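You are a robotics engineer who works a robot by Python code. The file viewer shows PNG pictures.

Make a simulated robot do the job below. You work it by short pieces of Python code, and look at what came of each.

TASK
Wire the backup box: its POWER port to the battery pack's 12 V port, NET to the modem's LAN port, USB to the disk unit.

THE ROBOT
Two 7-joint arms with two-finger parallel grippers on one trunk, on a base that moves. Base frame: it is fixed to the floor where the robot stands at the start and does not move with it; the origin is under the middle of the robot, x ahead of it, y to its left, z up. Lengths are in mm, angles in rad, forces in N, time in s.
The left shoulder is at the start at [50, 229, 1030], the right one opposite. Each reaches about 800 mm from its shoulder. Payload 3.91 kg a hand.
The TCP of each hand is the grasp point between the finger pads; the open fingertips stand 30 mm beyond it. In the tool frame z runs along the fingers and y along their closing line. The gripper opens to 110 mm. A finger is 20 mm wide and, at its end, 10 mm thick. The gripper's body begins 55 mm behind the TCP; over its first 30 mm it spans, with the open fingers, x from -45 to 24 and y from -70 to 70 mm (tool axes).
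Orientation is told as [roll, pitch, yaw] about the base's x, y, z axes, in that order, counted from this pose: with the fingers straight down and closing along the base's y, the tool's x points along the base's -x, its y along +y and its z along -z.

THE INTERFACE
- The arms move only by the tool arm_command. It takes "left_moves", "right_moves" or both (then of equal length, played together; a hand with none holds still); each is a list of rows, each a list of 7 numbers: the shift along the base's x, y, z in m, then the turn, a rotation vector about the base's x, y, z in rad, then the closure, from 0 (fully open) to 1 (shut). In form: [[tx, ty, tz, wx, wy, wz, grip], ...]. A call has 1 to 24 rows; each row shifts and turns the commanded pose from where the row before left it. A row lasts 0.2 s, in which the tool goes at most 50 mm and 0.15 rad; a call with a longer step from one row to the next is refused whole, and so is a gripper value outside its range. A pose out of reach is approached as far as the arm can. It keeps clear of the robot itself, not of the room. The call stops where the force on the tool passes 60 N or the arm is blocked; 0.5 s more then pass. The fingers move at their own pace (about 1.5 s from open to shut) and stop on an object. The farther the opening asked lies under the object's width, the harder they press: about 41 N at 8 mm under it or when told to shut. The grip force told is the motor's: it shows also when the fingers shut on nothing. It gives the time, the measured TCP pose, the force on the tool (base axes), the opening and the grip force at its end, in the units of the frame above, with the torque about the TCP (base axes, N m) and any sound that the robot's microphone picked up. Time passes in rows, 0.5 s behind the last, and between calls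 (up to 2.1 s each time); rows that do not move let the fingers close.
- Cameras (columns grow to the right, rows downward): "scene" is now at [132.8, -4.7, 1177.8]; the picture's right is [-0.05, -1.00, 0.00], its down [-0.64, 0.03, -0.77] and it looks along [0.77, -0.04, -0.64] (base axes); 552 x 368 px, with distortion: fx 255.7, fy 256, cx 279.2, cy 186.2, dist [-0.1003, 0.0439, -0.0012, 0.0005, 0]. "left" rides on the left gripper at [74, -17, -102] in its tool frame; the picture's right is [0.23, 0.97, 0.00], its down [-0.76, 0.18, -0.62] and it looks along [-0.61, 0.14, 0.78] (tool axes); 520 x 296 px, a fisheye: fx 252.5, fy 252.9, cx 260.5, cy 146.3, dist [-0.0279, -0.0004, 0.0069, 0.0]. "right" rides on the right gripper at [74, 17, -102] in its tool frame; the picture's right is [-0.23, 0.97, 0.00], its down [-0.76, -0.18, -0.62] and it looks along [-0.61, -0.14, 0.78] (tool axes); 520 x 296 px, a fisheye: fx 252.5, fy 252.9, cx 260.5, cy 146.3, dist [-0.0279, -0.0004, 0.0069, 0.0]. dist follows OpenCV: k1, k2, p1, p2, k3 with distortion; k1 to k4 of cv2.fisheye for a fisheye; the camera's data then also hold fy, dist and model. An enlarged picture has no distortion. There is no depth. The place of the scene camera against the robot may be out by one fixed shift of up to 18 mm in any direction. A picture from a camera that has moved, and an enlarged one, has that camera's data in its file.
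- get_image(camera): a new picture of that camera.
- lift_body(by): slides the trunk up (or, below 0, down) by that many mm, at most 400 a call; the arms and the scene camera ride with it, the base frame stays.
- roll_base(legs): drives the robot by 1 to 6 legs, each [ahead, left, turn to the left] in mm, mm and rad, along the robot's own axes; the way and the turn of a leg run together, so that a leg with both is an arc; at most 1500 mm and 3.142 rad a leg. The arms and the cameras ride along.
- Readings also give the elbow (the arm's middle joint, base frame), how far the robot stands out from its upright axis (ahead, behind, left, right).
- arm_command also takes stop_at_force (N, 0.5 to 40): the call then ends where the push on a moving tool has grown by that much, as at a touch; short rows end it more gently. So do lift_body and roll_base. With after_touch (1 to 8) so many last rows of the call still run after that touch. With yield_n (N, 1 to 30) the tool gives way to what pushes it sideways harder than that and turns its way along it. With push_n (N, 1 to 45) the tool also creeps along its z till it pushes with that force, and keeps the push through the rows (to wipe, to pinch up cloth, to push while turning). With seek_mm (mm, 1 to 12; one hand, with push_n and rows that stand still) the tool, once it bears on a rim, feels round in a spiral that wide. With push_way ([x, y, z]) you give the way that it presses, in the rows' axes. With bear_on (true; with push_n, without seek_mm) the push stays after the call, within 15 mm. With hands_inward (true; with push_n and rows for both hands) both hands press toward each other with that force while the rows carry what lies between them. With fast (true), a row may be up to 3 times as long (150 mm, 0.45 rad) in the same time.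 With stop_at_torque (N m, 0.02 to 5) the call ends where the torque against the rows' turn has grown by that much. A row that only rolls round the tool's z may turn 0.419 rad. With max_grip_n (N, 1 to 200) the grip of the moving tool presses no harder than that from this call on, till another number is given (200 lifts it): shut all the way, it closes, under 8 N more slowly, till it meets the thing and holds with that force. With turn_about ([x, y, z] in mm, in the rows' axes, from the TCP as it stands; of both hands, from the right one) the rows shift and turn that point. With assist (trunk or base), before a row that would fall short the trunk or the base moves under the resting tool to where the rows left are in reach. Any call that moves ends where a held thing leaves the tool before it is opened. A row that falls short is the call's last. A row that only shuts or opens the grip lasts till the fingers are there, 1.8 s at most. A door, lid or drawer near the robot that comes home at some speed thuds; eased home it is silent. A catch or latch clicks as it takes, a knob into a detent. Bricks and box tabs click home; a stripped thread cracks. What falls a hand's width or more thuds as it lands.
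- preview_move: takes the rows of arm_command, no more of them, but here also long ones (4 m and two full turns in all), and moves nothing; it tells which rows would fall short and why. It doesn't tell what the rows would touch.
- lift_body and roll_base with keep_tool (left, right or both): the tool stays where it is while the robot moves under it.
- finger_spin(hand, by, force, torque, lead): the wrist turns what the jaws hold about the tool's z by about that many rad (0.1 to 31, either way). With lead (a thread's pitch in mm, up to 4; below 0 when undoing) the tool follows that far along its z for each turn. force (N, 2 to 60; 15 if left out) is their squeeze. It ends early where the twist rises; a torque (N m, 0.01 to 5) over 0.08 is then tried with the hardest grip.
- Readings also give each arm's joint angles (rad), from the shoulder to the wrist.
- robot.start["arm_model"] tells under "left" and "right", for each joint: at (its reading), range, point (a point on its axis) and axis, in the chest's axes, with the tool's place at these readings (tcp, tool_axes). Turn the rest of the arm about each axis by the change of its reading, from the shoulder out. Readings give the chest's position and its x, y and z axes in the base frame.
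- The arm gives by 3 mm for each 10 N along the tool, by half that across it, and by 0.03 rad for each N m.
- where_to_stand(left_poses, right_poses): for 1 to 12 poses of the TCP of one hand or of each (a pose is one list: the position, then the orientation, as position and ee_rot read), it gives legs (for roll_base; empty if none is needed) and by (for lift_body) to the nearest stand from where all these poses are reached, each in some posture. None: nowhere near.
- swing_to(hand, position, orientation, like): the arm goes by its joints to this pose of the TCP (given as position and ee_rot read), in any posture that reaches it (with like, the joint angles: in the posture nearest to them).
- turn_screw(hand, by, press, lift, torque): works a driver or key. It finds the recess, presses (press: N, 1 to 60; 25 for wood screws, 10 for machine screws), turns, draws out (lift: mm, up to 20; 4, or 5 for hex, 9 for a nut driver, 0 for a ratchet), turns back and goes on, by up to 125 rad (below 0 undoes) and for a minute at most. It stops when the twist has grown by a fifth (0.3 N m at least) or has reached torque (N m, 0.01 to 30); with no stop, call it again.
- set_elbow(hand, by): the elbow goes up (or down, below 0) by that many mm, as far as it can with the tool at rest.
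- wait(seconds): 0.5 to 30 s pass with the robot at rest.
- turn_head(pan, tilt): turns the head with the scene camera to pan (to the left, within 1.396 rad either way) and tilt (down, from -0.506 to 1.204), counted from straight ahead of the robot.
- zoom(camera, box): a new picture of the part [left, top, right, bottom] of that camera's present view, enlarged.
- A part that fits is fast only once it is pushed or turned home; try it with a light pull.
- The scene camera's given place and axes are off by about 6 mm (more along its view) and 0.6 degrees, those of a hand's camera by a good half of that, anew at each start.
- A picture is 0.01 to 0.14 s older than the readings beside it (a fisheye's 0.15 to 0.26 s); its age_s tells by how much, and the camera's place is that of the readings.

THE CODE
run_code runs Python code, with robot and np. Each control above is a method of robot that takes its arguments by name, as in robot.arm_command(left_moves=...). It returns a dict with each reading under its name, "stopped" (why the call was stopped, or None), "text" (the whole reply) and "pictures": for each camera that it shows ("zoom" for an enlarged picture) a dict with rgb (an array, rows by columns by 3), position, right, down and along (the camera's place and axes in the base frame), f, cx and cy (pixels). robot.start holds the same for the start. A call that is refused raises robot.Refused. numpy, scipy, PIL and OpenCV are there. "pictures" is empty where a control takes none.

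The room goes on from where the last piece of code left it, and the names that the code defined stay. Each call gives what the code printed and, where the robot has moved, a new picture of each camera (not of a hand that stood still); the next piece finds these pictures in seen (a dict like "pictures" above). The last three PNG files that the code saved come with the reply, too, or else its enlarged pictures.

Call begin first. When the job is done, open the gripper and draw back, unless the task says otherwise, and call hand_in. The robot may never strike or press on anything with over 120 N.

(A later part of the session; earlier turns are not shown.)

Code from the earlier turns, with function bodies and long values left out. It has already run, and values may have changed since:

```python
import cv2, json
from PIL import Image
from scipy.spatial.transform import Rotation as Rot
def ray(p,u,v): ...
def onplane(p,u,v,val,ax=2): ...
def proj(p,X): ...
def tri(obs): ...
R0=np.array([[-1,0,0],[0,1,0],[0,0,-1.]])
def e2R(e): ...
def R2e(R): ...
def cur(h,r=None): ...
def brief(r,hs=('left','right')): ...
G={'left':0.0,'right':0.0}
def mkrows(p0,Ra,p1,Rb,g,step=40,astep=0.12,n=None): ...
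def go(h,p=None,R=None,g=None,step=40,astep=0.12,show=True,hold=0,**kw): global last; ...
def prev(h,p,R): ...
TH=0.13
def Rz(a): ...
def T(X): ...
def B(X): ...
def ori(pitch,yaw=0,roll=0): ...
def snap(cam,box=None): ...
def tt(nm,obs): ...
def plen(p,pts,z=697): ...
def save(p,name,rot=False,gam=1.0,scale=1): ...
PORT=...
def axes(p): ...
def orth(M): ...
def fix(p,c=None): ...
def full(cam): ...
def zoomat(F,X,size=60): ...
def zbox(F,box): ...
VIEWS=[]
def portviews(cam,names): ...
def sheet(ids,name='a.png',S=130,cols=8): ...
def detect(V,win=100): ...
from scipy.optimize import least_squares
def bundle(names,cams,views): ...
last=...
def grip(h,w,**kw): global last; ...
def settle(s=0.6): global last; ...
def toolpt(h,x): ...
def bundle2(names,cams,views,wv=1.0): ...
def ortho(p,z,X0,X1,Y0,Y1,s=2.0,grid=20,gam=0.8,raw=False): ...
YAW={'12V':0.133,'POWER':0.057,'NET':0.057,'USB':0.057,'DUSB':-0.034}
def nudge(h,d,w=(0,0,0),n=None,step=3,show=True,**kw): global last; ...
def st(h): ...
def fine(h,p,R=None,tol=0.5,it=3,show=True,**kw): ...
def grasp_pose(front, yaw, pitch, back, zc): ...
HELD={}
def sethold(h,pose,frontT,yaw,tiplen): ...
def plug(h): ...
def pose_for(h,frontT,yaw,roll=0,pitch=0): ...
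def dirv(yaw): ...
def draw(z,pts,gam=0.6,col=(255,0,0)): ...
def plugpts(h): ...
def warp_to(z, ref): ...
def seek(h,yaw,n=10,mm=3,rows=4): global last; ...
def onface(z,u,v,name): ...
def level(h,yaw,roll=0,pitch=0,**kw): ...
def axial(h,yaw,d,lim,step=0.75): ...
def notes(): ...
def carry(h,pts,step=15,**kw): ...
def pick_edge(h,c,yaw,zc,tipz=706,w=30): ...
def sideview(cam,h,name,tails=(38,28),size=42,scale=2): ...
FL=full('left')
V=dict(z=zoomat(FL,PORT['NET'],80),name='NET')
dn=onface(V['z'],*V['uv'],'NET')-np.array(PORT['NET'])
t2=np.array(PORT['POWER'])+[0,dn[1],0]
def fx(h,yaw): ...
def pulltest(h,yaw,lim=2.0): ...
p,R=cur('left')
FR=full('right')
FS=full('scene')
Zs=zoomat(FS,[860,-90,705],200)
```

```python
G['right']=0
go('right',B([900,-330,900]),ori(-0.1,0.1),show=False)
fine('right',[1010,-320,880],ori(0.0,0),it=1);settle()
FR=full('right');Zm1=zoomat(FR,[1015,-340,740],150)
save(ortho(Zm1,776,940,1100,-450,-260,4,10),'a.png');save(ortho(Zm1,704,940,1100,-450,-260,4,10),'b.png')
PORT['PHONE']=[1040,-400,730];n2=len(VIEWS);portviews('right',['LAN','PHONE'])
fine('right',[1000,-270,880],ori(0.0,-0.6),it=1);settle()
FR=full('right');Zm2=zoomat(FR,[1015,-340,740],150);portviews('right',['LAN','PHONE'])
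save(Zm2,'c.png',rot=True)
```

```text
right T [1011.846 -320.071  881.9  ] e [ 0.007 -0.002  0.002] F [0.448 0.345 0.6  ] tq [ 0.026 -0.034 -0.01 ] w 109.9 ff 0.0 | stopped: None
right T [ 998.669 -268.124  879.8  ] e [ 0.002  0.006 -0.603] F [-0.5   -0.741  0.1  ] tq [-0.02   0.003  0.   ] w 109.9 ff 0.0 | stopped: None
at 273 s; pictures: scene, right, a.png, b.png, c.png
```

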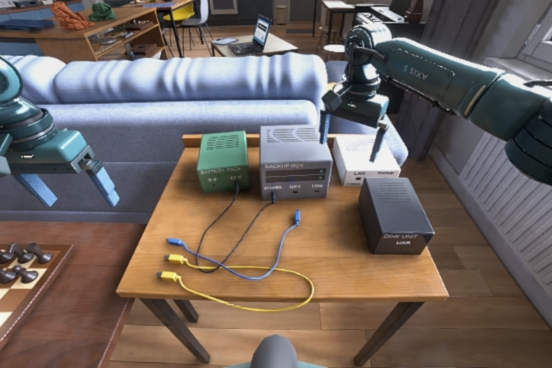

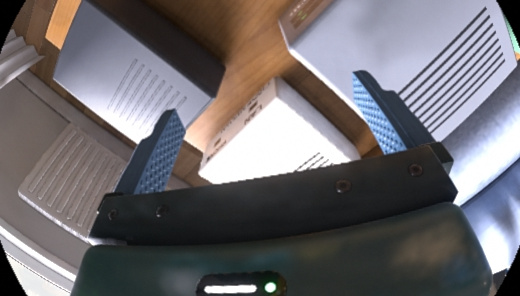

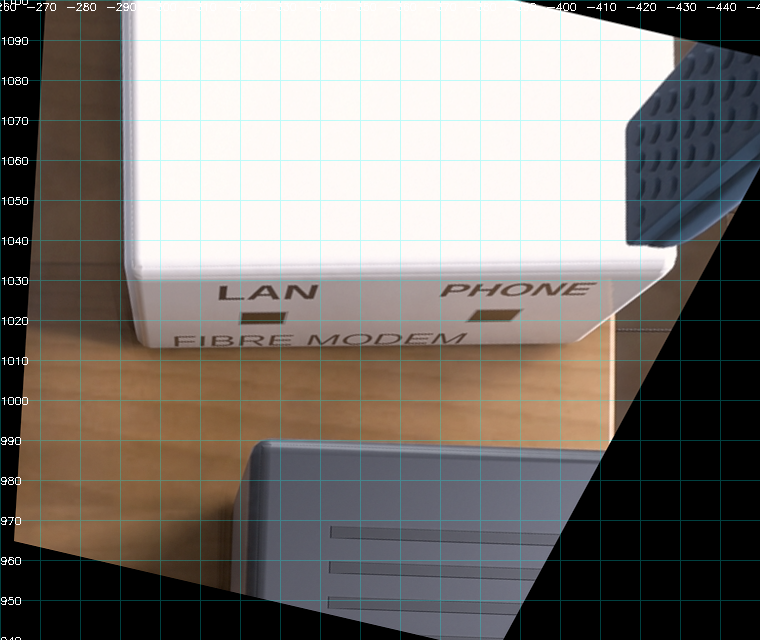

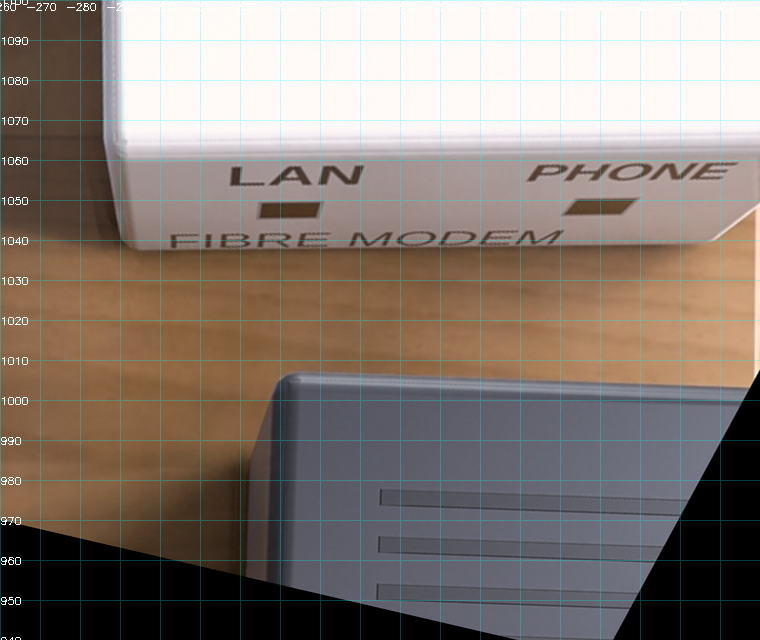

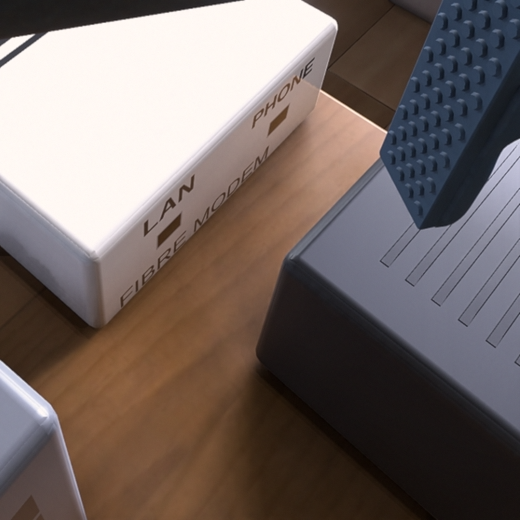

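```python
YAW['LAN']=0.016
for V in VIEWS[n2:]:detect(V)
print([ (V['name'],V['uv'] is not None) for V in VIEWS[n2:]])
vl=[V for V in VIEWS if V['name']=='LAN' and V['cam']=='right' and V.get('uv') is not None]
tt('LAN',[(fix(V['z']),*V['uv']) for V in vl])
G['right']=1
fine('right',[1013,-377,850],ori(0,-0.03),it=2)
fine('right',[1013,-377,765],ori(0,-0.03),it=1,step=5,stop_at_force=4)
brief(last,('right',))
```

```text
[('LAN', True), ('PHONE', True), ('LAN', True), ('PHONE', True)]
LAN [1038.109 -329.196  729.621] [0.812 0.3   0.556 0.488]
right T [1012.515 -375.122  851.2  ] e [-0.001 -0.005 -0.032] F [ 0.358 -0.349  0.   ] tq [-0.003 -0.02   0.01 ] w 0.0 ff 31.5 | stopped: None
right T [1013.205 -376.019  766.5  ] e [-0.001  0.001 -0.027] F [0.052 0.397 0.6  ] tq [0.   0.   0.05] w 0.0 ff 31.7 | stopped: None
t 279.4 stopped: None
  right [1053.4 -241.5  766.5] [-0.001  0.001  0.103] F [0.  0.4 0.6] T [0.   0.   0.05] w 0.0 ff 31.7
     q [ 1.414  0.483 -1.506  0.89  -1.676  1.478 -2.707] elbow [ 787.7 -377.4  985.7]
  > right joints allow a turn about the tool's z of: [5.76, -0.175]
at 279 s; pictures: scene, right
```

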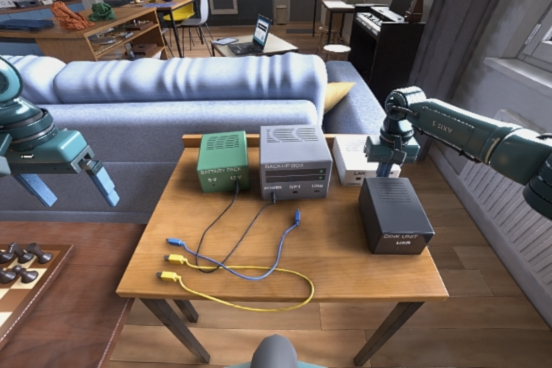

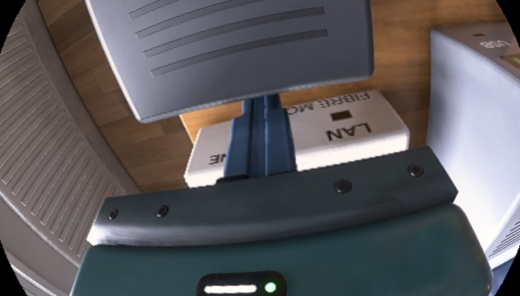

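```python
nudge('right',[-20,0.6,0],step=1.5,stop_at_force=3)
for k in range(5):
    nudge('right',[-3,0.1,0],step=1,stop_at_force=12)
    if last['stopped'] or T(last['right_force'])[0]>22:break
```

```text
right T [ 999.192 -377.515  764.9  ] e [-0.001  0.001 -0.027] F [0.621 0.121 0.1  ] tq [-0.021 -0.007 -0.02 ] w 0.0 ff 31.9 | stopped: stopped in row 11 (right hand): the force on the tool changed by as much as was asked; the commanded pose now lies on the row's line, as far along as the tool got
  > stopped in row 11 (right hand): the force on the tool changed by as much as was asked; the commanded pose now lies on the row's line, as far along as the tool got
right T [ 998.188 -377.484  766.3  ] e [-0.002  0.001 -0.032] F [ 7.493  0.231 -0.7  ] tq [-0.052  0.067 -0.12 ] w 0.0 ff 32.0 | stopped: None
right T [ 996.671 -375.975  765.8  ] e [-0.002  0.001 -0.03 ] F [ 8.386  0.114 -0.8  ] tq [ 0.038  0.056 -0.02 ] w 0.0 ff 31.8 | stopped: None
right T [ 992.523 -376.845  768.3  ] e [-0.002  0.001 -0.03 ] F [9.688 0.045 1.6  ] tq [-0.035  0.116 -0.06 ] w 0.0 ff 31.9 | stopped: None
right T [ 990.725 -376.711  766.9  ] e [-0.002  0.001 -0.03 ] F [ 8.036 -0.244  1.9  ] tq [-0.022  0.063 -0.03 ] w 0.0 ff 31.4 | stopped: None
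right T [ 988.41  -375.904  766.2  ] e [-0.002 -0.001 -0.03 ] F [9.438 1.993 0.5  ] tq [-0.07  0.16 -0.13] w 0.0 ff 31.9 | stopped: None
at 288 s; pictures: scene, right
```

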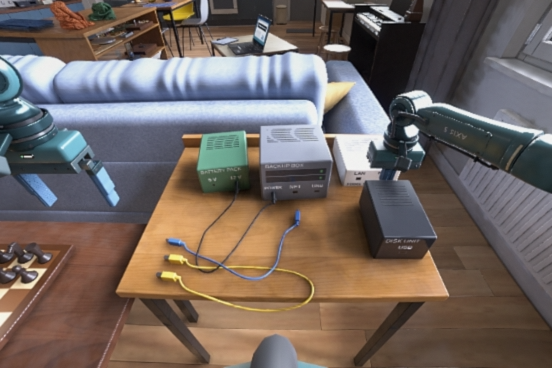

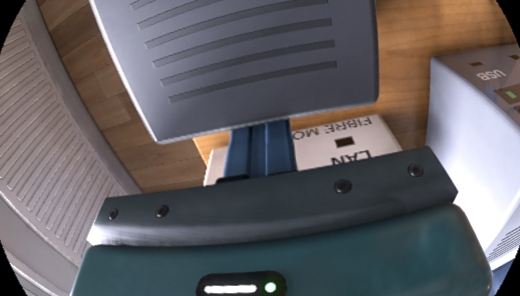

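```python
nudge('right',[-12,0.4,0],step=1,stop_at_force=10)
nudge('right',[14,0,0],step=2,show=False)
fine('right',[1000,-370,870],ori(0,0),it=1,step=15)
G['right']=0
fine('right',[1010,-320,880],ori(0.0,0),it=1);settle()
FR=full('right');Zm1=zoomat(FR,[1000,-340,740],150)
save(ortho(Zm1,776,930,1090,-450,-260,4,10),'a.png')
FS=full('scene');Zs=zoomat(FS,[1050,-340,740],120);save(Zs,'b.png')
```

```text
right T [ 985.418 -376.42   766.   ] e [-0.002  0.003 -0.03 ] F [0.599 0.728 0.1  ] tq [-0.016  0.032 -0.04 ] w 0.0 ff 31.6 | stopped: stopped in row 5 (right hand): the force on the tool changed by as much as was asked; the commanded pose now lies on the row's line, as far along as the tool got
  > stopped in row 5 (right hand): the force on the tool changed by as much as was asked; the commanded pose now lies on the row's line, as far along as the tool got
right T [1002.207 -372.967  871.1  ] e [ 0.008 -0.001 -0.001] F [ 0.707  0.008 -0.3  ] tq [ 0.033 -0.055  0.01 ] w 0.0 ff 31.7 | stopped: None
right T [1009.902 -319.514  878.4  ] e [-0.007  0.003 -0.001] F [0.931 0.181 0.1  ] tq [-0.017  0.022  0.   ] w 69.0 ff 1.7 | stopped: None
at 294 s; pictures: scene, right, a.png, b.png
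```

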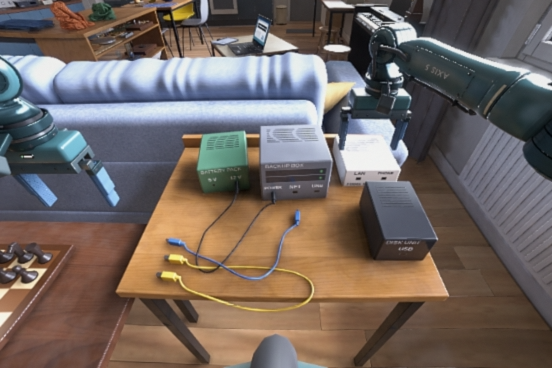

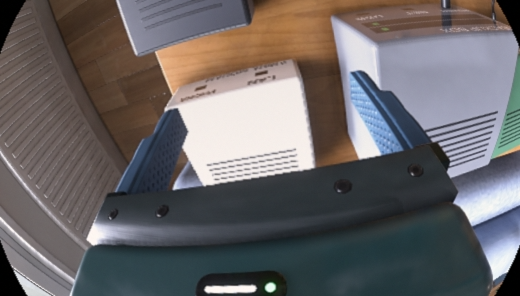

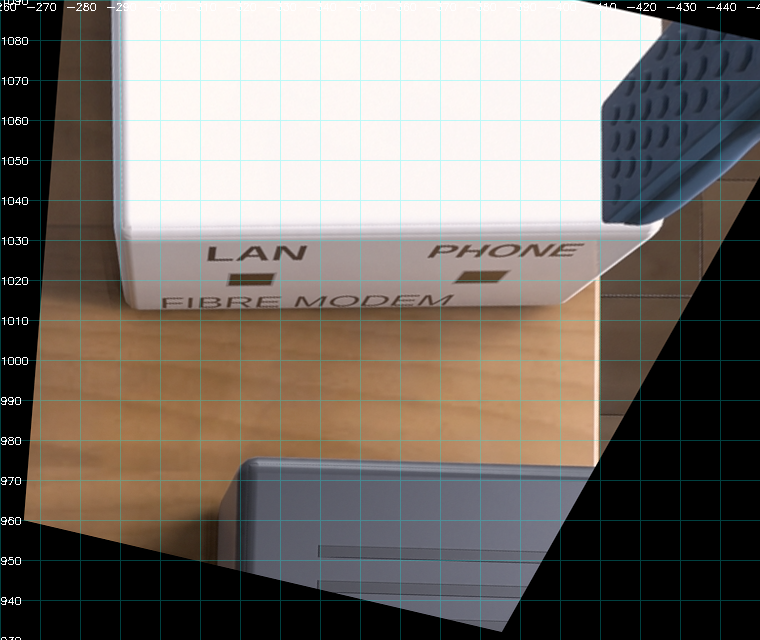

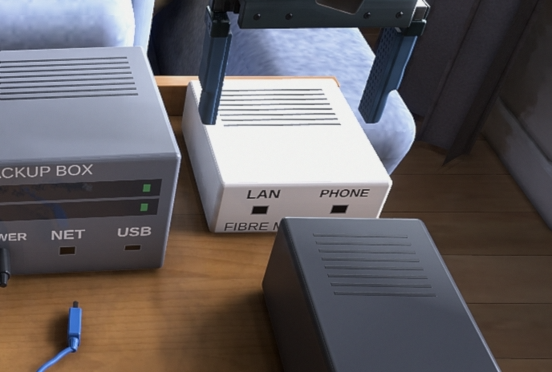

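```python
print('modem back',T(onplane(Zs,190,80,757)),T(onplane(Zs,335,78,757)),'front top',T(onplane(Zs,220,181,757)),'rail foot',T(onplane(Zs,176,115,700)),'rail top',T(onplane(Zs,176,86,735)))
grip('right',0)
fine('right',[1003,-376,850],ori(0,-0.03),it=2,show=False)
fine('right',[1000,-376,765],ori(0,-0.03),it=1,step=5,stop_at_force=4)
nudge('right',[-20,0.6,0],step=1.5,stop_at_force=3)
nudge('right',[-15,0.5,0],step=1,stop_at_force=20)
nudge('right',[16,0,0],step=2,show=False)
fine('right',[990,-370,880],ori(0,0),it=1,step=15);grip('right',110);settle()
FR=full('right');Zm1=zoomat(FR,[990,-340,740],150)
save(ortho(Zm1,776,930,1090,-450,-260,4,10),'a.png')
```

```text
modem back [1197.591 -289.575  757.   ] [1201.639 -436.053  757.   ] front top [1037.764 -289.559  757.   ] rail foot [1219.528 -286.676  700.   ] rail top [1221.374 -282.083  735.   ]
right T [ 999.301 -375.916  767.4  ] e [ 0.006  0.006 -0.033] F [ 0.828 -0.612  0.3  ] tq [-0.032 -0.016 -0.02 ] w 0.1 ff 31.9 | stopped: None
right T [ 984.79  -373.514  767.9  ] e [ 0.006  0.005 -0.033] F [ 0.069 -1.017 -0.4  ] tq [-0.022 -0.017  0.02 ] w 0.1 ff 31.5 | stopped: stopped in row 13 (right hand): the force on the tool changed by as much as was asked; the commanded pose now lies on the row's line, as far along as the tool got
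  > stopped in row 13 (right hand): the force on the tool changed by as much as was asked; the commanded pose now lies on the row's line, as far along as the tool got
right T [ 973.425 -374.045  769.   ] e [ 0.007  0.001 -0.034] F [ 9.592 -1.456  2.   ] tq [-0.037  0.106  0.   ] w 0.1 ff 31.9 | stopped: None
right T [ 991.09  -369.295  879.4  ] e [-0.002  0.002  0.003] F [ 0.41   0.047 -0.5  ] tq [-0.037  0.025  0.01 ] w 0.1 ff 31.8 | stopped: None
at 314 s; pictures: scene, right, a.png
```

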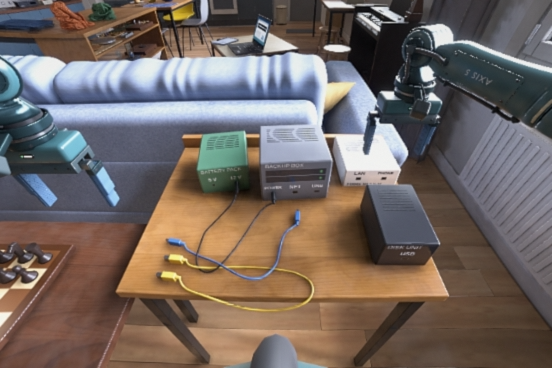

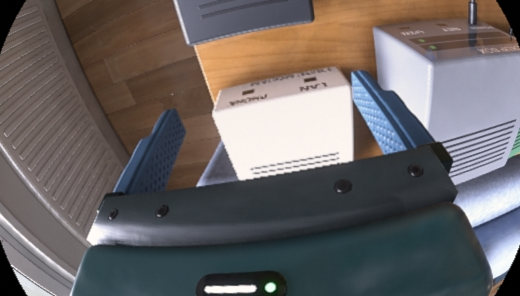

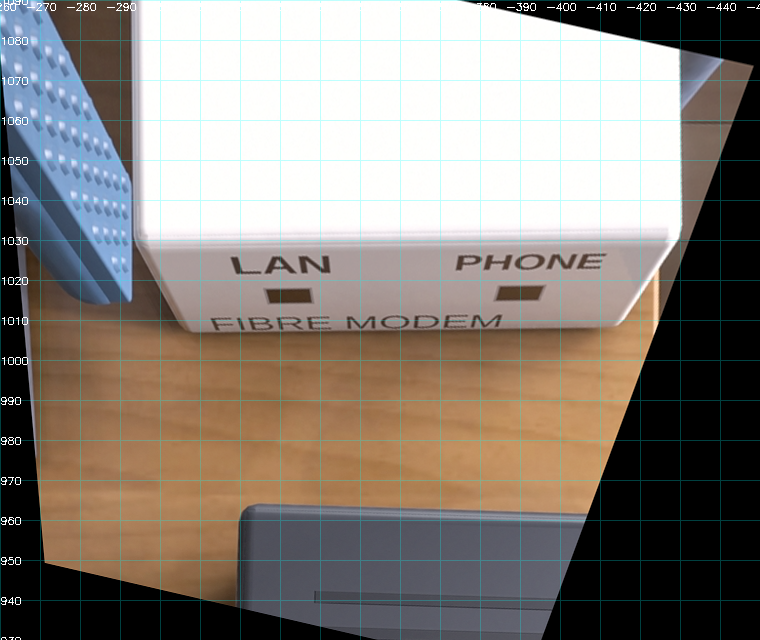

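```python
go('right',B([820,-370,930]),ori(-0.2,0),g=1-36/110,show=False)
G['left']=1-36/110
p=B([775,120,800]);R=ori(0.2,1.5);prev('left',p,R)
go('left',B([790,150,860]),ori(0.1,0.8),show=False)
fine('left',[772,128,790],R,it=1);brief(last,('left',));settle()
FL=full('left');Zy=zoomat(FL,[782,108,712],120)
save(ortho(Zy,719,740,830,65,155,8,10),'a.png')
```

```text
every row is in reach
left T [770.128 129.054 788.9  ] e [-0.001  0.193  1.492] F [0.112 0.086 0.1  ] tq [ 0.037 -0.025  0.   ] w 35.9 ff 0.1 | stopped: None
t 319.1 stopped: None
  left [746.9 227.8 788.9] [-0.001  0.193  1.622] F [0.1 0.1 0.1] T [ 0.04 -0.02  0.  ] w 35.9 ff 0.1
     q [ 1.176  1.196 -1.311  2.124  1.524 -1.408  2.393] elbow [518.5 461.1 986.6]
  > left joints allow a turn about the tool's z of: [5.411, -0.524]
at 320 s; pictures: scene, right, left, a.png
```

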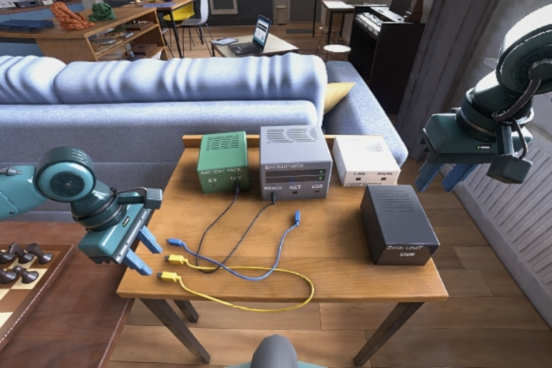

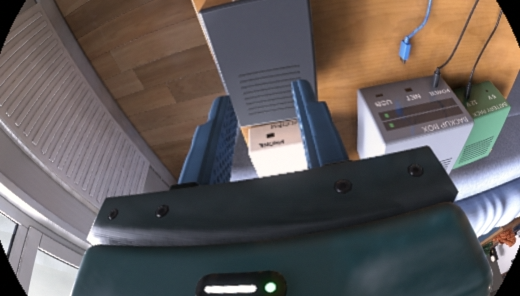

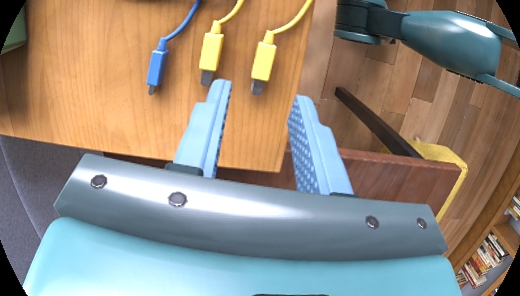

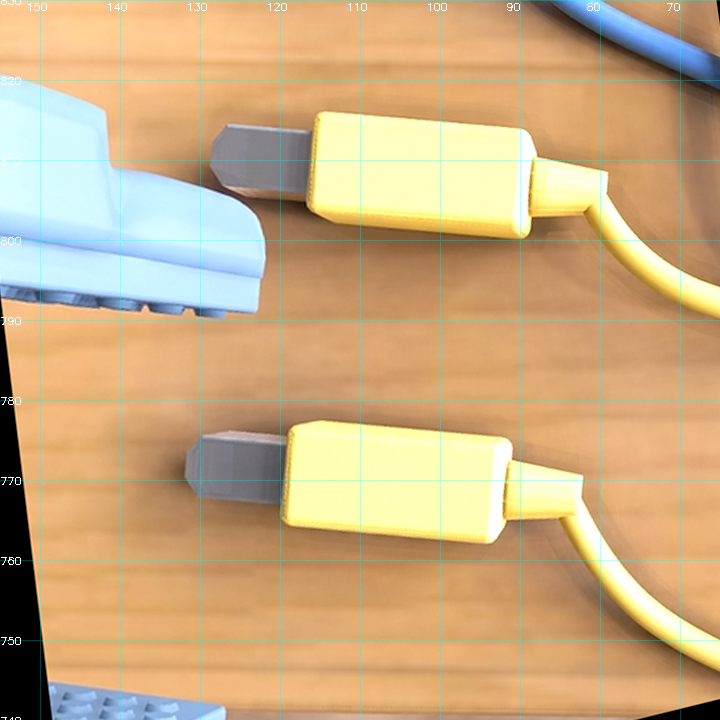

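```python
def Rx(a):return Rot.from_euler('x',a).as_matrix()
def Ry(a):return Rot.from_euler('y',a).as_matrix()
Q=0.35
def nose_pose(front,yaw,zc,gap=2.5,low=701.5,q=Q):
    R=ori(q,yaw);Rt=Rz(-TH)@R
    c=np.array([front[0]+gap*np.cos(yaw),front[1]+gap*np.sin(yaw),low+20*np.sin(q)])
    return c-Rt@np.array([10,0,30.]),R
def taker_pose(o,A,p,back,below):
    # o,A: plug front and on-edge axes (T frame). Flat axes: Af. Lowest finger corner 'back' behind the front, 'below' under the axis
    Af=A@Rx(np.pi/2);Rt=Af@Ry(-p)@R0
    c=o-back*Af[:,0]-below*Af[:,2]
    return c-Rt@np.array([10,0,30.]),Rz(TH)@Rt,Af
# own IK for planning
AM=robot.start['arm_model']
def fk(h,q):
    m=AM[h];R=np.eye(3);t=np.zeros(3);pts=[]
    for i in range(7):
        a=np.array(m['axis'][i]);P=np.array(m['point'][i]);pts.append(R@P+t)
        Ri=Rot.from_rotvec(a*(q[i]-m['at'][i])).as_matrix();t=R@(P-Ri@P)+t;R=R@Ri
    return R@np.array(m['tcp'])+t,R@np.array(m['tool_axes']).T,pts
def ik(h,pT,R,q0=None):
    C=np.array(last['chest position']);CA=np.array(last['chest axes']).T
    p=CA.T@(B(pT)-C);Rc=CA.T@R;q0=np.array(last[h+'_joint angles'] if q0 is None else q0)
    rg=np.array(AM[h]['range']);q0=np.clip(q0,rg[:,0]+.02,rg[:,1]-.02)
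    def res(q):
        x,Rq,_=fk(h,q);return np.concatenate([x-p,200*Rot.from_matrix(Rq@Rc.T).as_rotvec(),0.5*(q-q0)])
    s=least_squares(res,q0,bounds=(rg[:,0]+.01,rg[:,1]-.01));return s.x,round(float(np.linalg.norm(res(s.x)[:6])),1)
print(fk('left',last['left_joint angles'])[0],np.array(last['chest axes'])@(cur('left')[0]-last['chest position']))
pg,Rg=nose_pose([770.3,119.3],1.484,708.5);print(pg,ik('left',pg,Rg))
sethold('left',(B(pg),Rg),[770.3,119.3,708.5],1.484,13)
for psi in(-0.3,0,0.3):
  for H in([860,-130,830],[820,-130,860]):
    p,R=pose_for('left',H,psi,-0.785);A=Rz(psi)@Rx(-0.785)
    print(psi,H,'L',*ik('left',p,R))
    for pp in(0.15,0.45):
        p2,R2,_=taker_pose(np.array(H,float),A,pp,23,5);print('      R',pp,*ik('right',p2,R2))
```

```text
[ 370.117  248.887 -241.291] [ 370.628  247.807 -242.4  ]
[772.223 141.397 733.11 ] (array([ 1.031,  1.24 , -1.35 ,  2.003,  1.584, -1.169,  2.167]), 0.0)
-0.3 [860, -130, 830] L [ 1.221  0.193 -1.052  1.     1.893 -1.758  0.382] 0.0
      R 0.15 [ 1.104  0.725 -1.217  2.106 -2.051  0.995 -1.447] 0.0
      R 0.45 [ 0.986  0.643 -1.205  2.265 -2.576  1.229 -1.145] 0.0
-0.3 [820, -130, 860] L [ 1.195  0.288 -1.025  1.278  1.939 -1.724  0.568] 0.0
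      R 0.15 [ 1.141  0.753 -1.186  2.265 -2.057  1.084 -1.315] 0.0
      R 0.45 [ 1.046  0.636 -1.201  2.413 -2.545  1.373 -1.047] 0.0
0 [860, -130, 830] L [ 1.143  0.367 -1.038  1.297  1.877 -1.507  0.685] 0.0
      R 0.15 [ 1.179  0.749 -1.262  1.958 -1.634  0.93  -1.982] 0.0
      R 0.45 [ 1.039  0.771 -1.205  2.184 -2.218  0.938 -1.561] 0.0
0 [820, -130, 860] L [ 1.139  0.447 -1.022  1.526  1.9   -1.477  0.843] 0.0
      R 0.15 [ 1.223  0.803 -1.244  2.127 -1.66   0.962 -1.827] 0.0
      R 0.45 [ 1.078  0.798 -1.179  2.344 -2.224  1.041 -1.436] 0.0
0.3 [860, -130, 830] L [ 1.096  0.52  -1.065  1.561  1.791 -1.243  1.006] 0.0
      R 0.15 [ 1.165  0.681 -1.197  1.766 -1.35   1.108 -2.457] 0.0
      R 0.45 [ 1.138  0.818 -1.266  2.03  -1.715  0.807 -2.144] 0.0
0.3 [820, -130, 860] L [ 1.115  0.593 -1.058  1.76   1.793 -1.224  1.156] 0.0
      R 0.15 [ 1.211  0.751 -1.198  1.947 -1.351  1.092 -2.314] 0.0
      R 0.45 [ 1.18   0.874 -1.247  2.2   -1.761  0.848 -1.982] 0.0
at 320 s; pictures: none, as the robot has not moved
```

```python
def pick_nose(front,yaw,zc,tiplen,w=24,q=Q,low=701.5):
    h='left';pg,Rg=nose_pose(front,yaw,zc,q=q,low=low);G[h]=1-w/110
    fine(h,pg+[0,0,25],Rg,it=2,step=10,show=False)
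    fine(h,pg+[0,0,6],Rg,it=2,step=5,stop_at_force=4,show=False)
    if not last['stopped']:fine(h,pg,Rg,it=3,step=2,stop_at_force=4)
    if last['stopped']:st(h);return False
    grip(h,0);settle();st(h)
    PG=cur(h);nrm=dirv(yaw+np.pi/2);fr=np.array([front[0],front[1],zc]);fr=fr+nrm*((toolpt(h,[0,0,25])-fr)@nrm)
    sethold(h,PG,fr,yaw,tiplen)
    nudge(h,[0,0,25],step=5,stop_at_force=5);return True
pick_nose([770.3,119.3],1.484,708.5,13)
FL=full('left');o,A=plug('left');Zn=zoomat(FL,o-10*A[:,0],90)
def boxpts(o,A,L,w,hh):return [o-l*A[:,0]+s*w/2*A[:,1]+t*hh/2*A[:,2] for l in(0,L) for s in(-1,1) for t in(-1,1)]
save(draw(Zn,boxpts(o,A,26.3,12,17),gam=1.2),'a.png',rot=True)
```

```text
left T [771.498 141.078 733.2  ] e [-0.005  0.349  1.488] F [-1.242 -0.241 -0.2  ] tq [0.022 0.017 0.01 ] w 24.0 ff 0.1 | stopped: None
left T [771.585 140.966 733.2  ] e [-0.006  0.348  1.486] F [-0.582  0.177 -0.8  ] tq [ 0.009 -0.011  0.02 ] w 6.8 ff 40.3 | stopped: None
left T [771.861 141.535 758.8  ] e [-0.006  0.35   1.487] F [ 0.785  0.603 -0.4  ] tq [ 0.034  0.026 -0.01 ] w 6.8 ff 41.3 | stopped: None
at 329 s; pictures: scene, left, a.png
```

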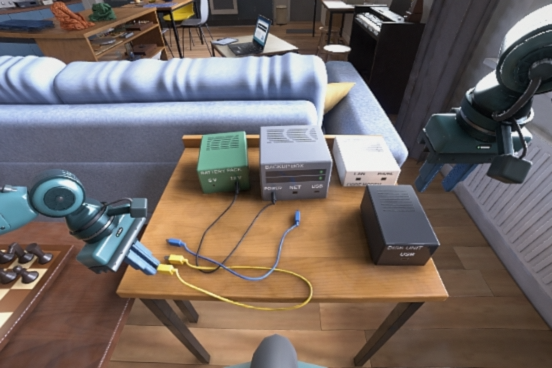

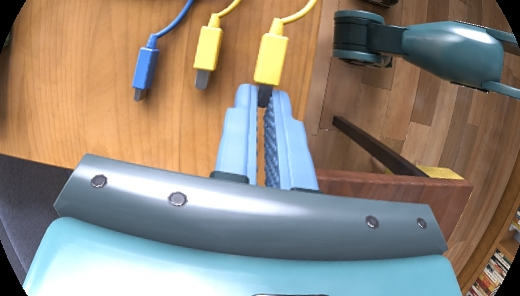

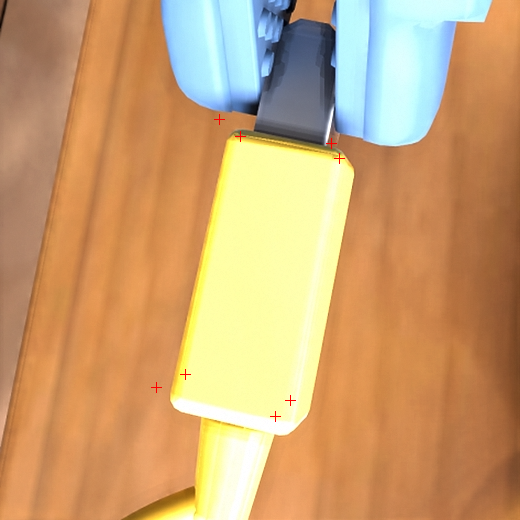

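```python
carry('left',[([780,90,800],1.3),([795,-10,840],0.7),([830,-120,835],0.1,-0.785)],step=12)
settle()
FS=full('scene');save(zoomat(FS,[830,-80,740],220),'a.png')
```

```text
[778.887  89.661 798.935] e [-0.004  0.345  1.303] F [ 1.595 -0.914 -0.5  ] []
[796.031  -8.847 840.243] e [-0.     0.35   0.705] F [ 0.164  0.483 -0.1  ] []
[ 829.156 -121.089  834.626] e [-0.829  0.241 -0.151] F [-0.323 -0.159  0.2  ] []
at 336 s; pictures: scene, left, a.png
```

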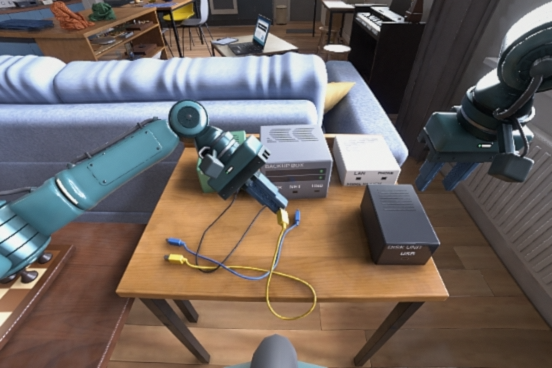

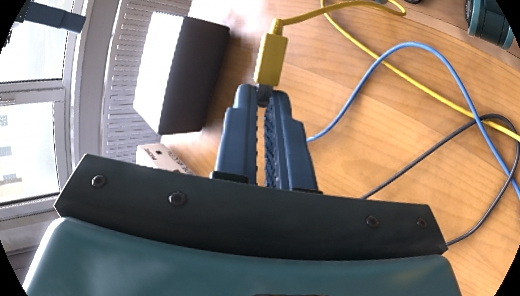

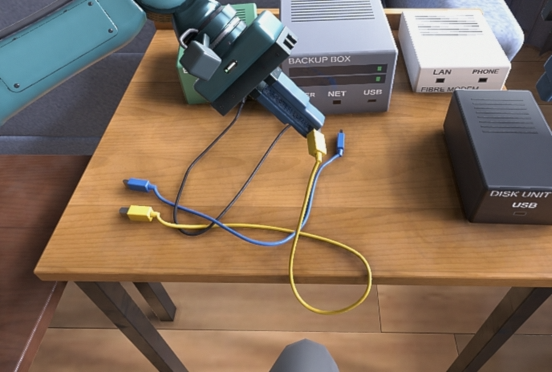

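```python
o,A=plug('left');pt,Rt,Af=taker_pose(o,A,0.25,23.5,7)
G['right']=1-34/110
p1=pt+Af[:,2]*110-Af[:,0]*30;prev('right',B(p1),Rt)
go('right',B(p1),Rt,show=False,step=25);st('right')
o,A=plug('left');pt,Rt,Af=taker_pose(o,A,0.25,23.5,7)
fine('right',pt+Af[:,2]*35,Rt,it=2,step=10);settle();st('left')
o,A=plug('left');FR=full('right');Zh=zoomat(FR,o-12*A[:,0],80)
save(draw(Zh,boxpts(o,A,26.3,12,17),gam=1.2),'a.png',rot=True,scale=1.5)
```

```text
every row is in reach
right T [ 788.369 -221.267  929.1  ] e [ 0.803 -0.181 -0.09 ] F [-0.522 -0.133 -1.2  ] tq [ 0.007 -0.021  0.02 ] w 33.8 ff 0.0 | stopped: None
right T [ 812.697 -163.231  876.8  ] e [ 0.792 -0.179 -0.079] F [-0.746 -0.306 -0.3  ] tq [-0.009  0.011  0.02 ] w 33.8 ff 0.1 | stopped: None
left T [ 849.935 -101.336  851.9  ] e [-0.828  0.241 -0.155] F [ 0.297 -0.039 -1.5  ] tq [ 0.046 -0.036 -0.02 ] w 6.8 ff 41.3 | stopped: None
at 341 s; pictures: scene, right, a.png
```

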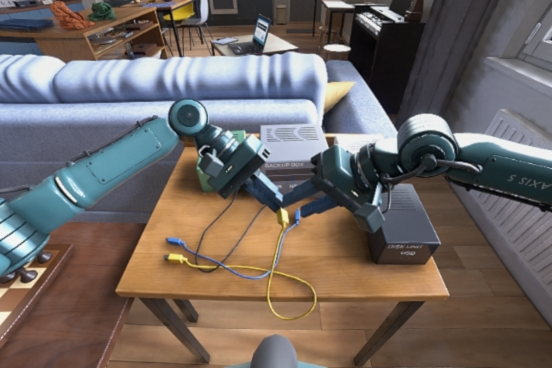

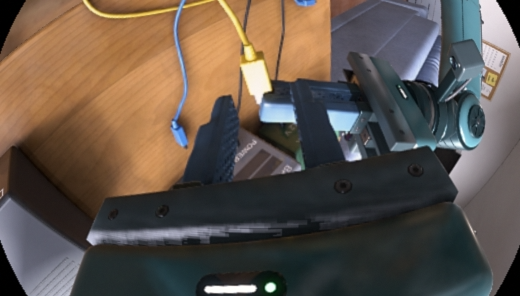

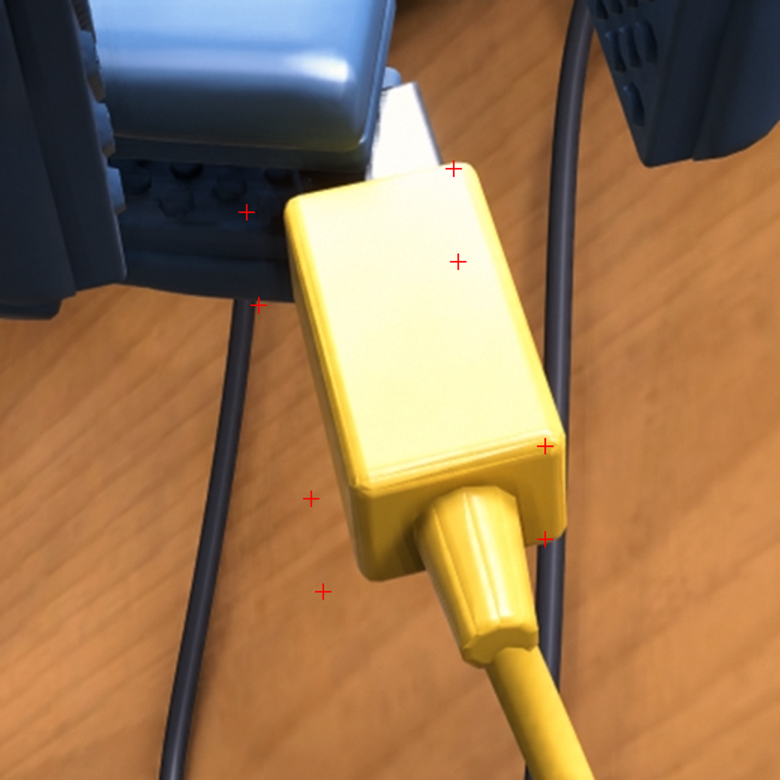

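```python
pt=pt-2.5*Af[:,1]
fine('right',pt+Af[:,2]*15,Rt,it=1,step=4,stop_at_force=4)
fine('right',pt,Rt,it=3,step=3,stop_at_force=4);settle();st('left')
o,A=plug('left');FR=full('right');FL=full('left');Zh=zoomat(FR,o-12*A[:,0],90);Zh2=zoomat(FL,o-10*A[:,0],90)
save(np.hstack([Zh['rgb'][::-1,::-1],Zh2['rgb'][::-1,::-1]]),'a.png')
```

```text
right T [ 813.769 -153.487  859.7  ] e [ 0.791 -0.178 -0.079] F [ 0.504 -0.772 -0.1  ] tq [ 0.021  0.007 -0.01 ] w 33.8 ff 0.1 | stopped: None
right T [ 809.711 -142.872  850.4  ] e [ 0.792 -0.181 -0.081] F [ 0.625  0.927 -1.2  ] tq [-0.017  0.022  0.02 ] w 33.8 ff 0.1 | stopped: None
left T [ 849.935 -101.336  851.9  ] e [-0.828  0.241 -0.155] F [ 0.366 -1.056 -0.1  ] tq [ 0.027 -0.024 -0.02 ] w 6.8 ff 41.7 | stopped: None
at 346 s; pictures: scene, right, a.png
```

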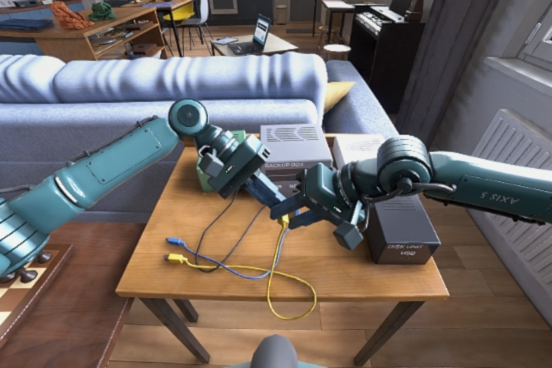

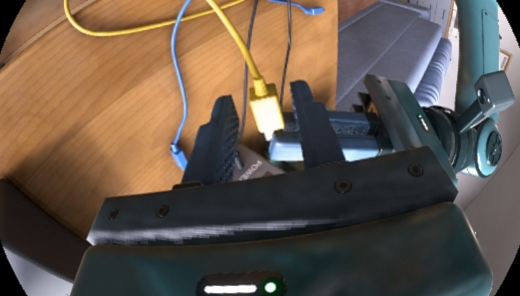

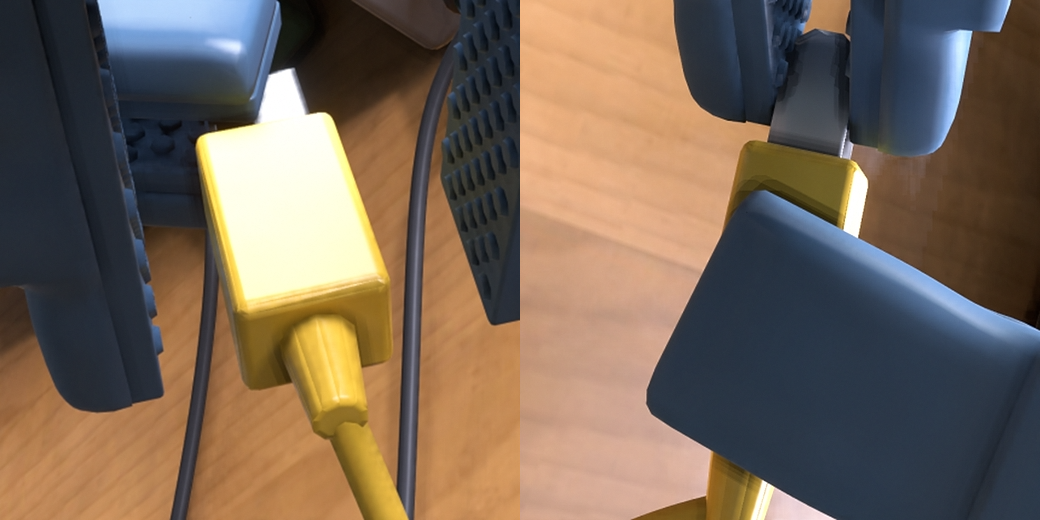

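```python
def finish_handover(tiplen):
    o,A=plug('left');Af=A@Rx(np.pi/2)
    grip('right',0);settle();st('right');st('left')
    p,R=cur('right');oo=R.T@(B(o)-p);oo[1]=0
    HELD['right']=dict(o=oo,A=R.T@Rz(TH)@Af,tip=tiplen);print(HELD['right'])
    grip('left',24);pl,Rl=cur('left')
    nudge('left',A[:,0]*12+T(-Rl[:,2])*12,step=3,stop_at_force=5)
    nudge('left',T(-Rl[:,2])*60+A[:,0]*10,step=12,show=False)
finish_handover(13)
go('left',B([830,60,920]),ori(-0.2,-0.5),show=False)
carry('right',[([850,-150,820],0.0,0.0)]);settle()
o,A=plug('right');FR=full('right');Zh=zoomat(FR,o-8*A[:,0],90)
save(draw(Zh,boxpts(o,A,26.3,16,12)+[o+13*A[:,0]],gam=1.2),'a.png',rot=True,scale=1.5)
```

```text
right T [ 809.578 -142.35   850.7  ] e [ 0.797 -0.18  -0.079] F [-0.831  2.126  1.4  ] tq [ 0.062 -0.069  0.05 ] w 14.6 ff 41.5 | stopped: None
left T [ 849.97  -101.844  851.3  ] e [-0.826  0.242 -0.154] F [ 0.211 -2.246 -2.5  ] tq [ 0.012 -0.062  0.07 ] w 6.8 ff 41.5 | stopped: None
{'o': array([-15.569,   0.   ,  29.781]), 'A': array([[-0.969, -0.002, -0.246],
       [-0.003,  1.   ,  0.001],
       [ 0.246,  0.002, -0.969]]), 'tip': 13}
left T [865.019 -92.416 860.   ] e [-0.826  0.242 -0.154] F [ 0.517 -0.673 -0.4  ] tq [-0.016  0.032  0.   ] w 23.9 ff 0.0 | stopped: None
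[ 849.515 -147.591  820.82 ] e [ 0.    -0.251  0.003] F [-0.237 -0.272 -0.2  ] []
at 357 s; pictures: scene, right, left, a.png
```

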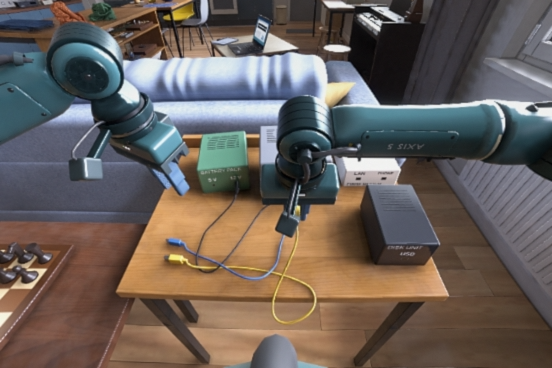

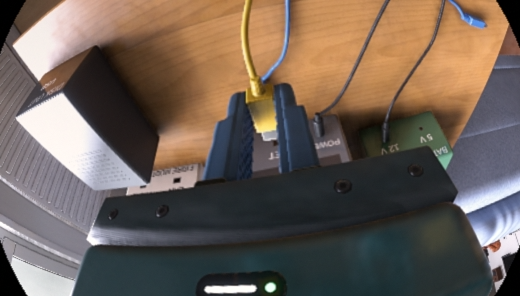

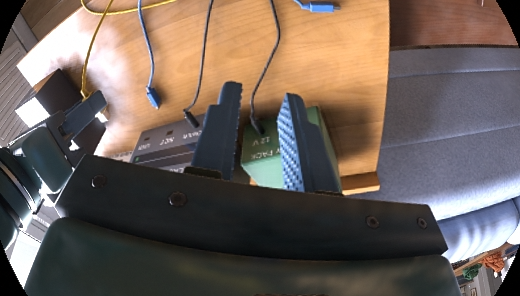

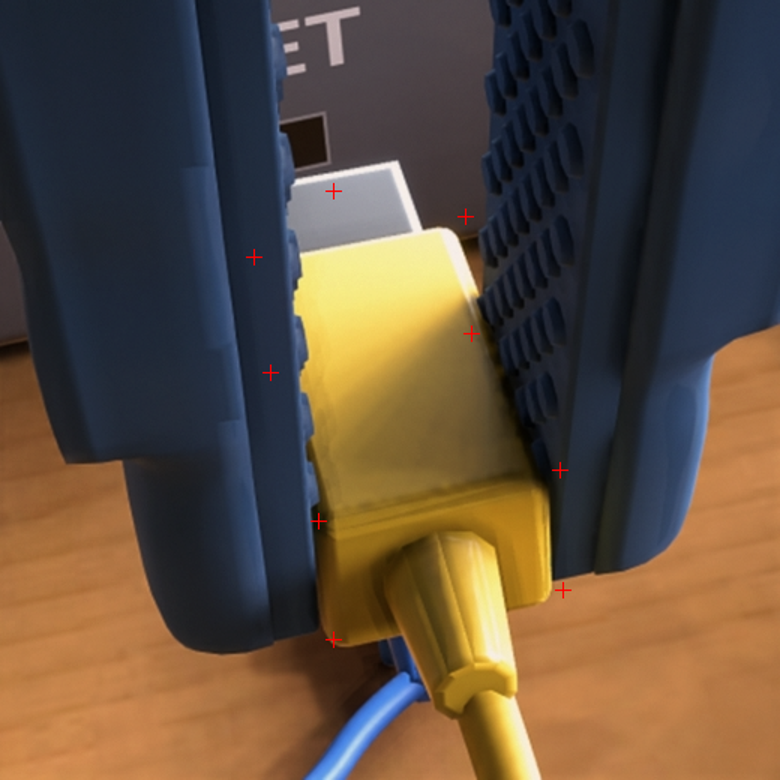

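```python
PORT['LAN']=[1038.1,-329.6,730.0];tgt=np.array(PORT['LAN']);yw=0.016
carry('right',[([900,-240,800],0.0),([965,-295,790],0.0),([1010,-330,785],yw)],step=12)
carry('right',[([1017,-330,731],yw)],step=5,stop_at_force=4);settle()
o,A=plug('right');FR=full('right');Zh=zoomat(FR,o+4*A[:,0],90)
save(draw(Zh,boxpts(o,A,26.3,16,12)+[o+13*A[:,0],tgt],gam=1.0),'a.png',rot=True,scale=1.5)
G['left']=1-80/110
p=[850,-205,815];R=ori(-0.65,-0.6);print(ik('left',p,R));brief(last,('right',))
```

```text
[ 901.235 -240.512  798.453] e [ 0.006 -0.248 -0.006] F [-0.297  0.039 -0.9  ] []
[ 965.88  -297.799  788.797] e [ 0.005 -0.25   0.003] F [-0.444  0.461  0.2  ] []
[1010.23  -325.706  786.252] e [ 0.003 -0.248  0.023] F [-0.245  2.755  1.2  ] []
[1015.115 -334.03   730.73 ] e [-0.001 -0.247  0.014] F [ 0.612  0.828 -0.2  ] []
(array([ 1.223,  0.221, -1.428,  1.853,  0.719, -1.356,  1.   ]), 0.0)
t 365.9 stopped: None
  right [1027.7 -202.7  756. ] [-0.003 -0.249  0.143] F [ 0.6  0.2 -0.1] T [ 0.01 -0.01  0.01] w 14.6 ff 40.9
     q [ 1.447  0.621 -1.656  1.33  -1.805  1.208 -2.391] elbow [ 769.2 -418.8  993.5]
at 366 s; pictures: scene, right, a.png
```

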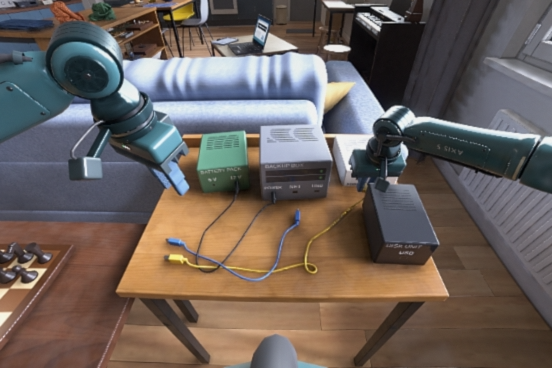

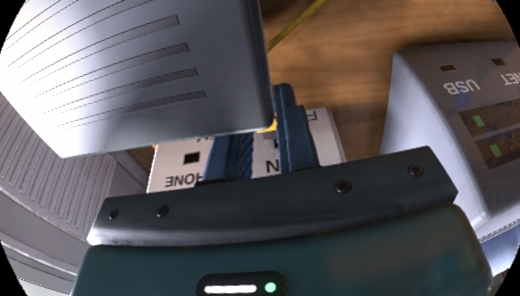

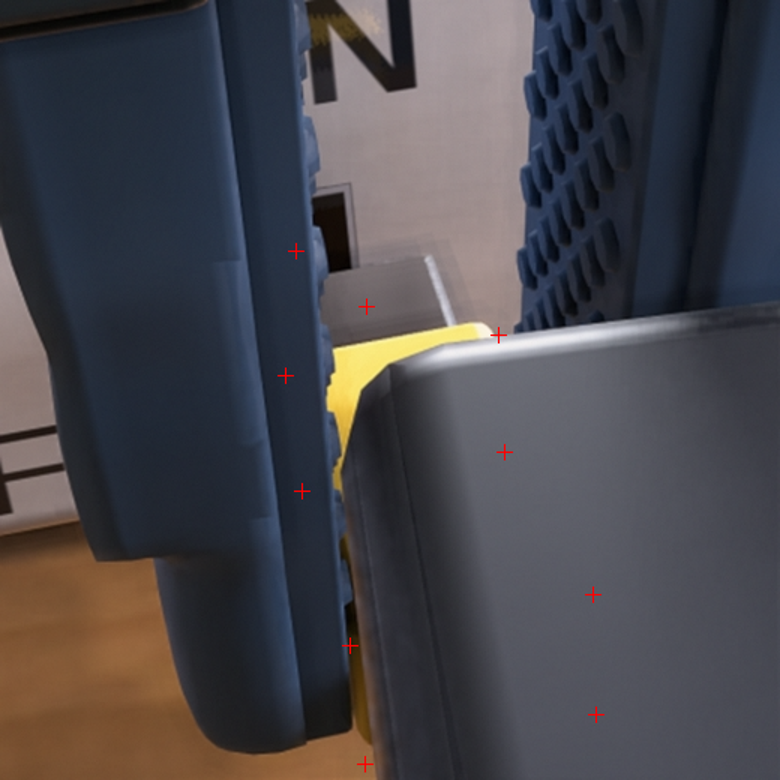

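```python
go('left',B([830,-120,880]),ori(-0.5,-0.6),show=False)
go('left',B([850,-205,815]),ori(-0.65,-0.6),show=False);st('left')
p,R=pose_for('right',tgt-18*dirv(yw)+[0,0,0.5],yw);fine('right',p,R,step=2,tol=0.4,it=4,stop_at_force=4);settle()
def nosepts(h,w,t,L=None):
    o,A=plug(h);L=HELD[h]['tip']-2.5 if L is None else L
    return [o+L*A[:,0]+s*w/2*A[:,1]+u*t/2*A[:,2] for s in(-1,1) for u in(-1,1)]
def portpts(name,w,t):
    c=np.array(PORT[name]);l=dirv(YAW[name]+np.pi/2);return [c+s*w/2*l+[0,0,u*t/2] for s in(-1,1) for u in(-1,1)]
def twoviews(name,body,nose,port,h='right',sizes=(42,70)):
    ims=[];o,A=plug(h);print('front',o,'axes',R2e(A@R0))
    for cam,size in zip(('left','right'),sizes):
        F=full(cam);z=zoomat(F,o+6*A[:,0],size)
        im=(255*(z['rgb']/255.)**0.8).astype(np.uint8);im=cv2.resize(im[::-1,::-1],None,fx=1.5,fy=1.5,interpolation=cv2.INTER_CUBIC)
        for pts,col in((boxpts(o,A,*body)+nosepts(h,*nose),(255,0,0)),(portpts(name,*port),(0,255,0))):
            for X in pts:
                uv=(np.array([519,519])-proj(fix(z),B(X))+0.5)*1.5-0.5;cv2.drawMarker(im,tuple(np.round(uv).astype(int).tolist()),col,cv2.MARKER_CROSS,9,1)
        print(cam,'px/mm',z['f']*1.5/np.linalg.norm(T(z['position'])-o),'right',-T(z['right']),'down',-T(z['down']));ims.append(im)
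    Image.fromarray(ims[0]).save('a.png');Image.fromarray(ims[1]).save('b.png')
twoviews('LAN',(26.3,16,12),(12,8),(13.5,9.5))
```

```text
left T [ 849.925 -208.64   812.7  ] e [ 0.    -0.652 -0.596] F [ 0.444 -0.461  0.3  ] tq [-0.02   0.003  0.01 ] w 80.2 ff 0.0 | stopped: None
right T [ 999.013 -330.293  756.7  ] e [-0.001 -0.248  0.014] F [-0.522 -0.133 -0.4  ] tq [ 0.045  0.034 -0.05 ] w 14.6 ff 40.2 | stopped: None
front [1021.366 -329.85   731.675] axes [-0.003 -0.     0.01 ]
left px/mm 8.27598448707226 right [-0.4   -0.906  0.142] down [-0.287 -0.023 -0.958]
right px/mm 17.278777340153972 right [-0.208 -0.977 -0.055] down [-0.587  0.17  -0.791]
at 372 s; pictures: scene, right, left, a.png, b.png
```

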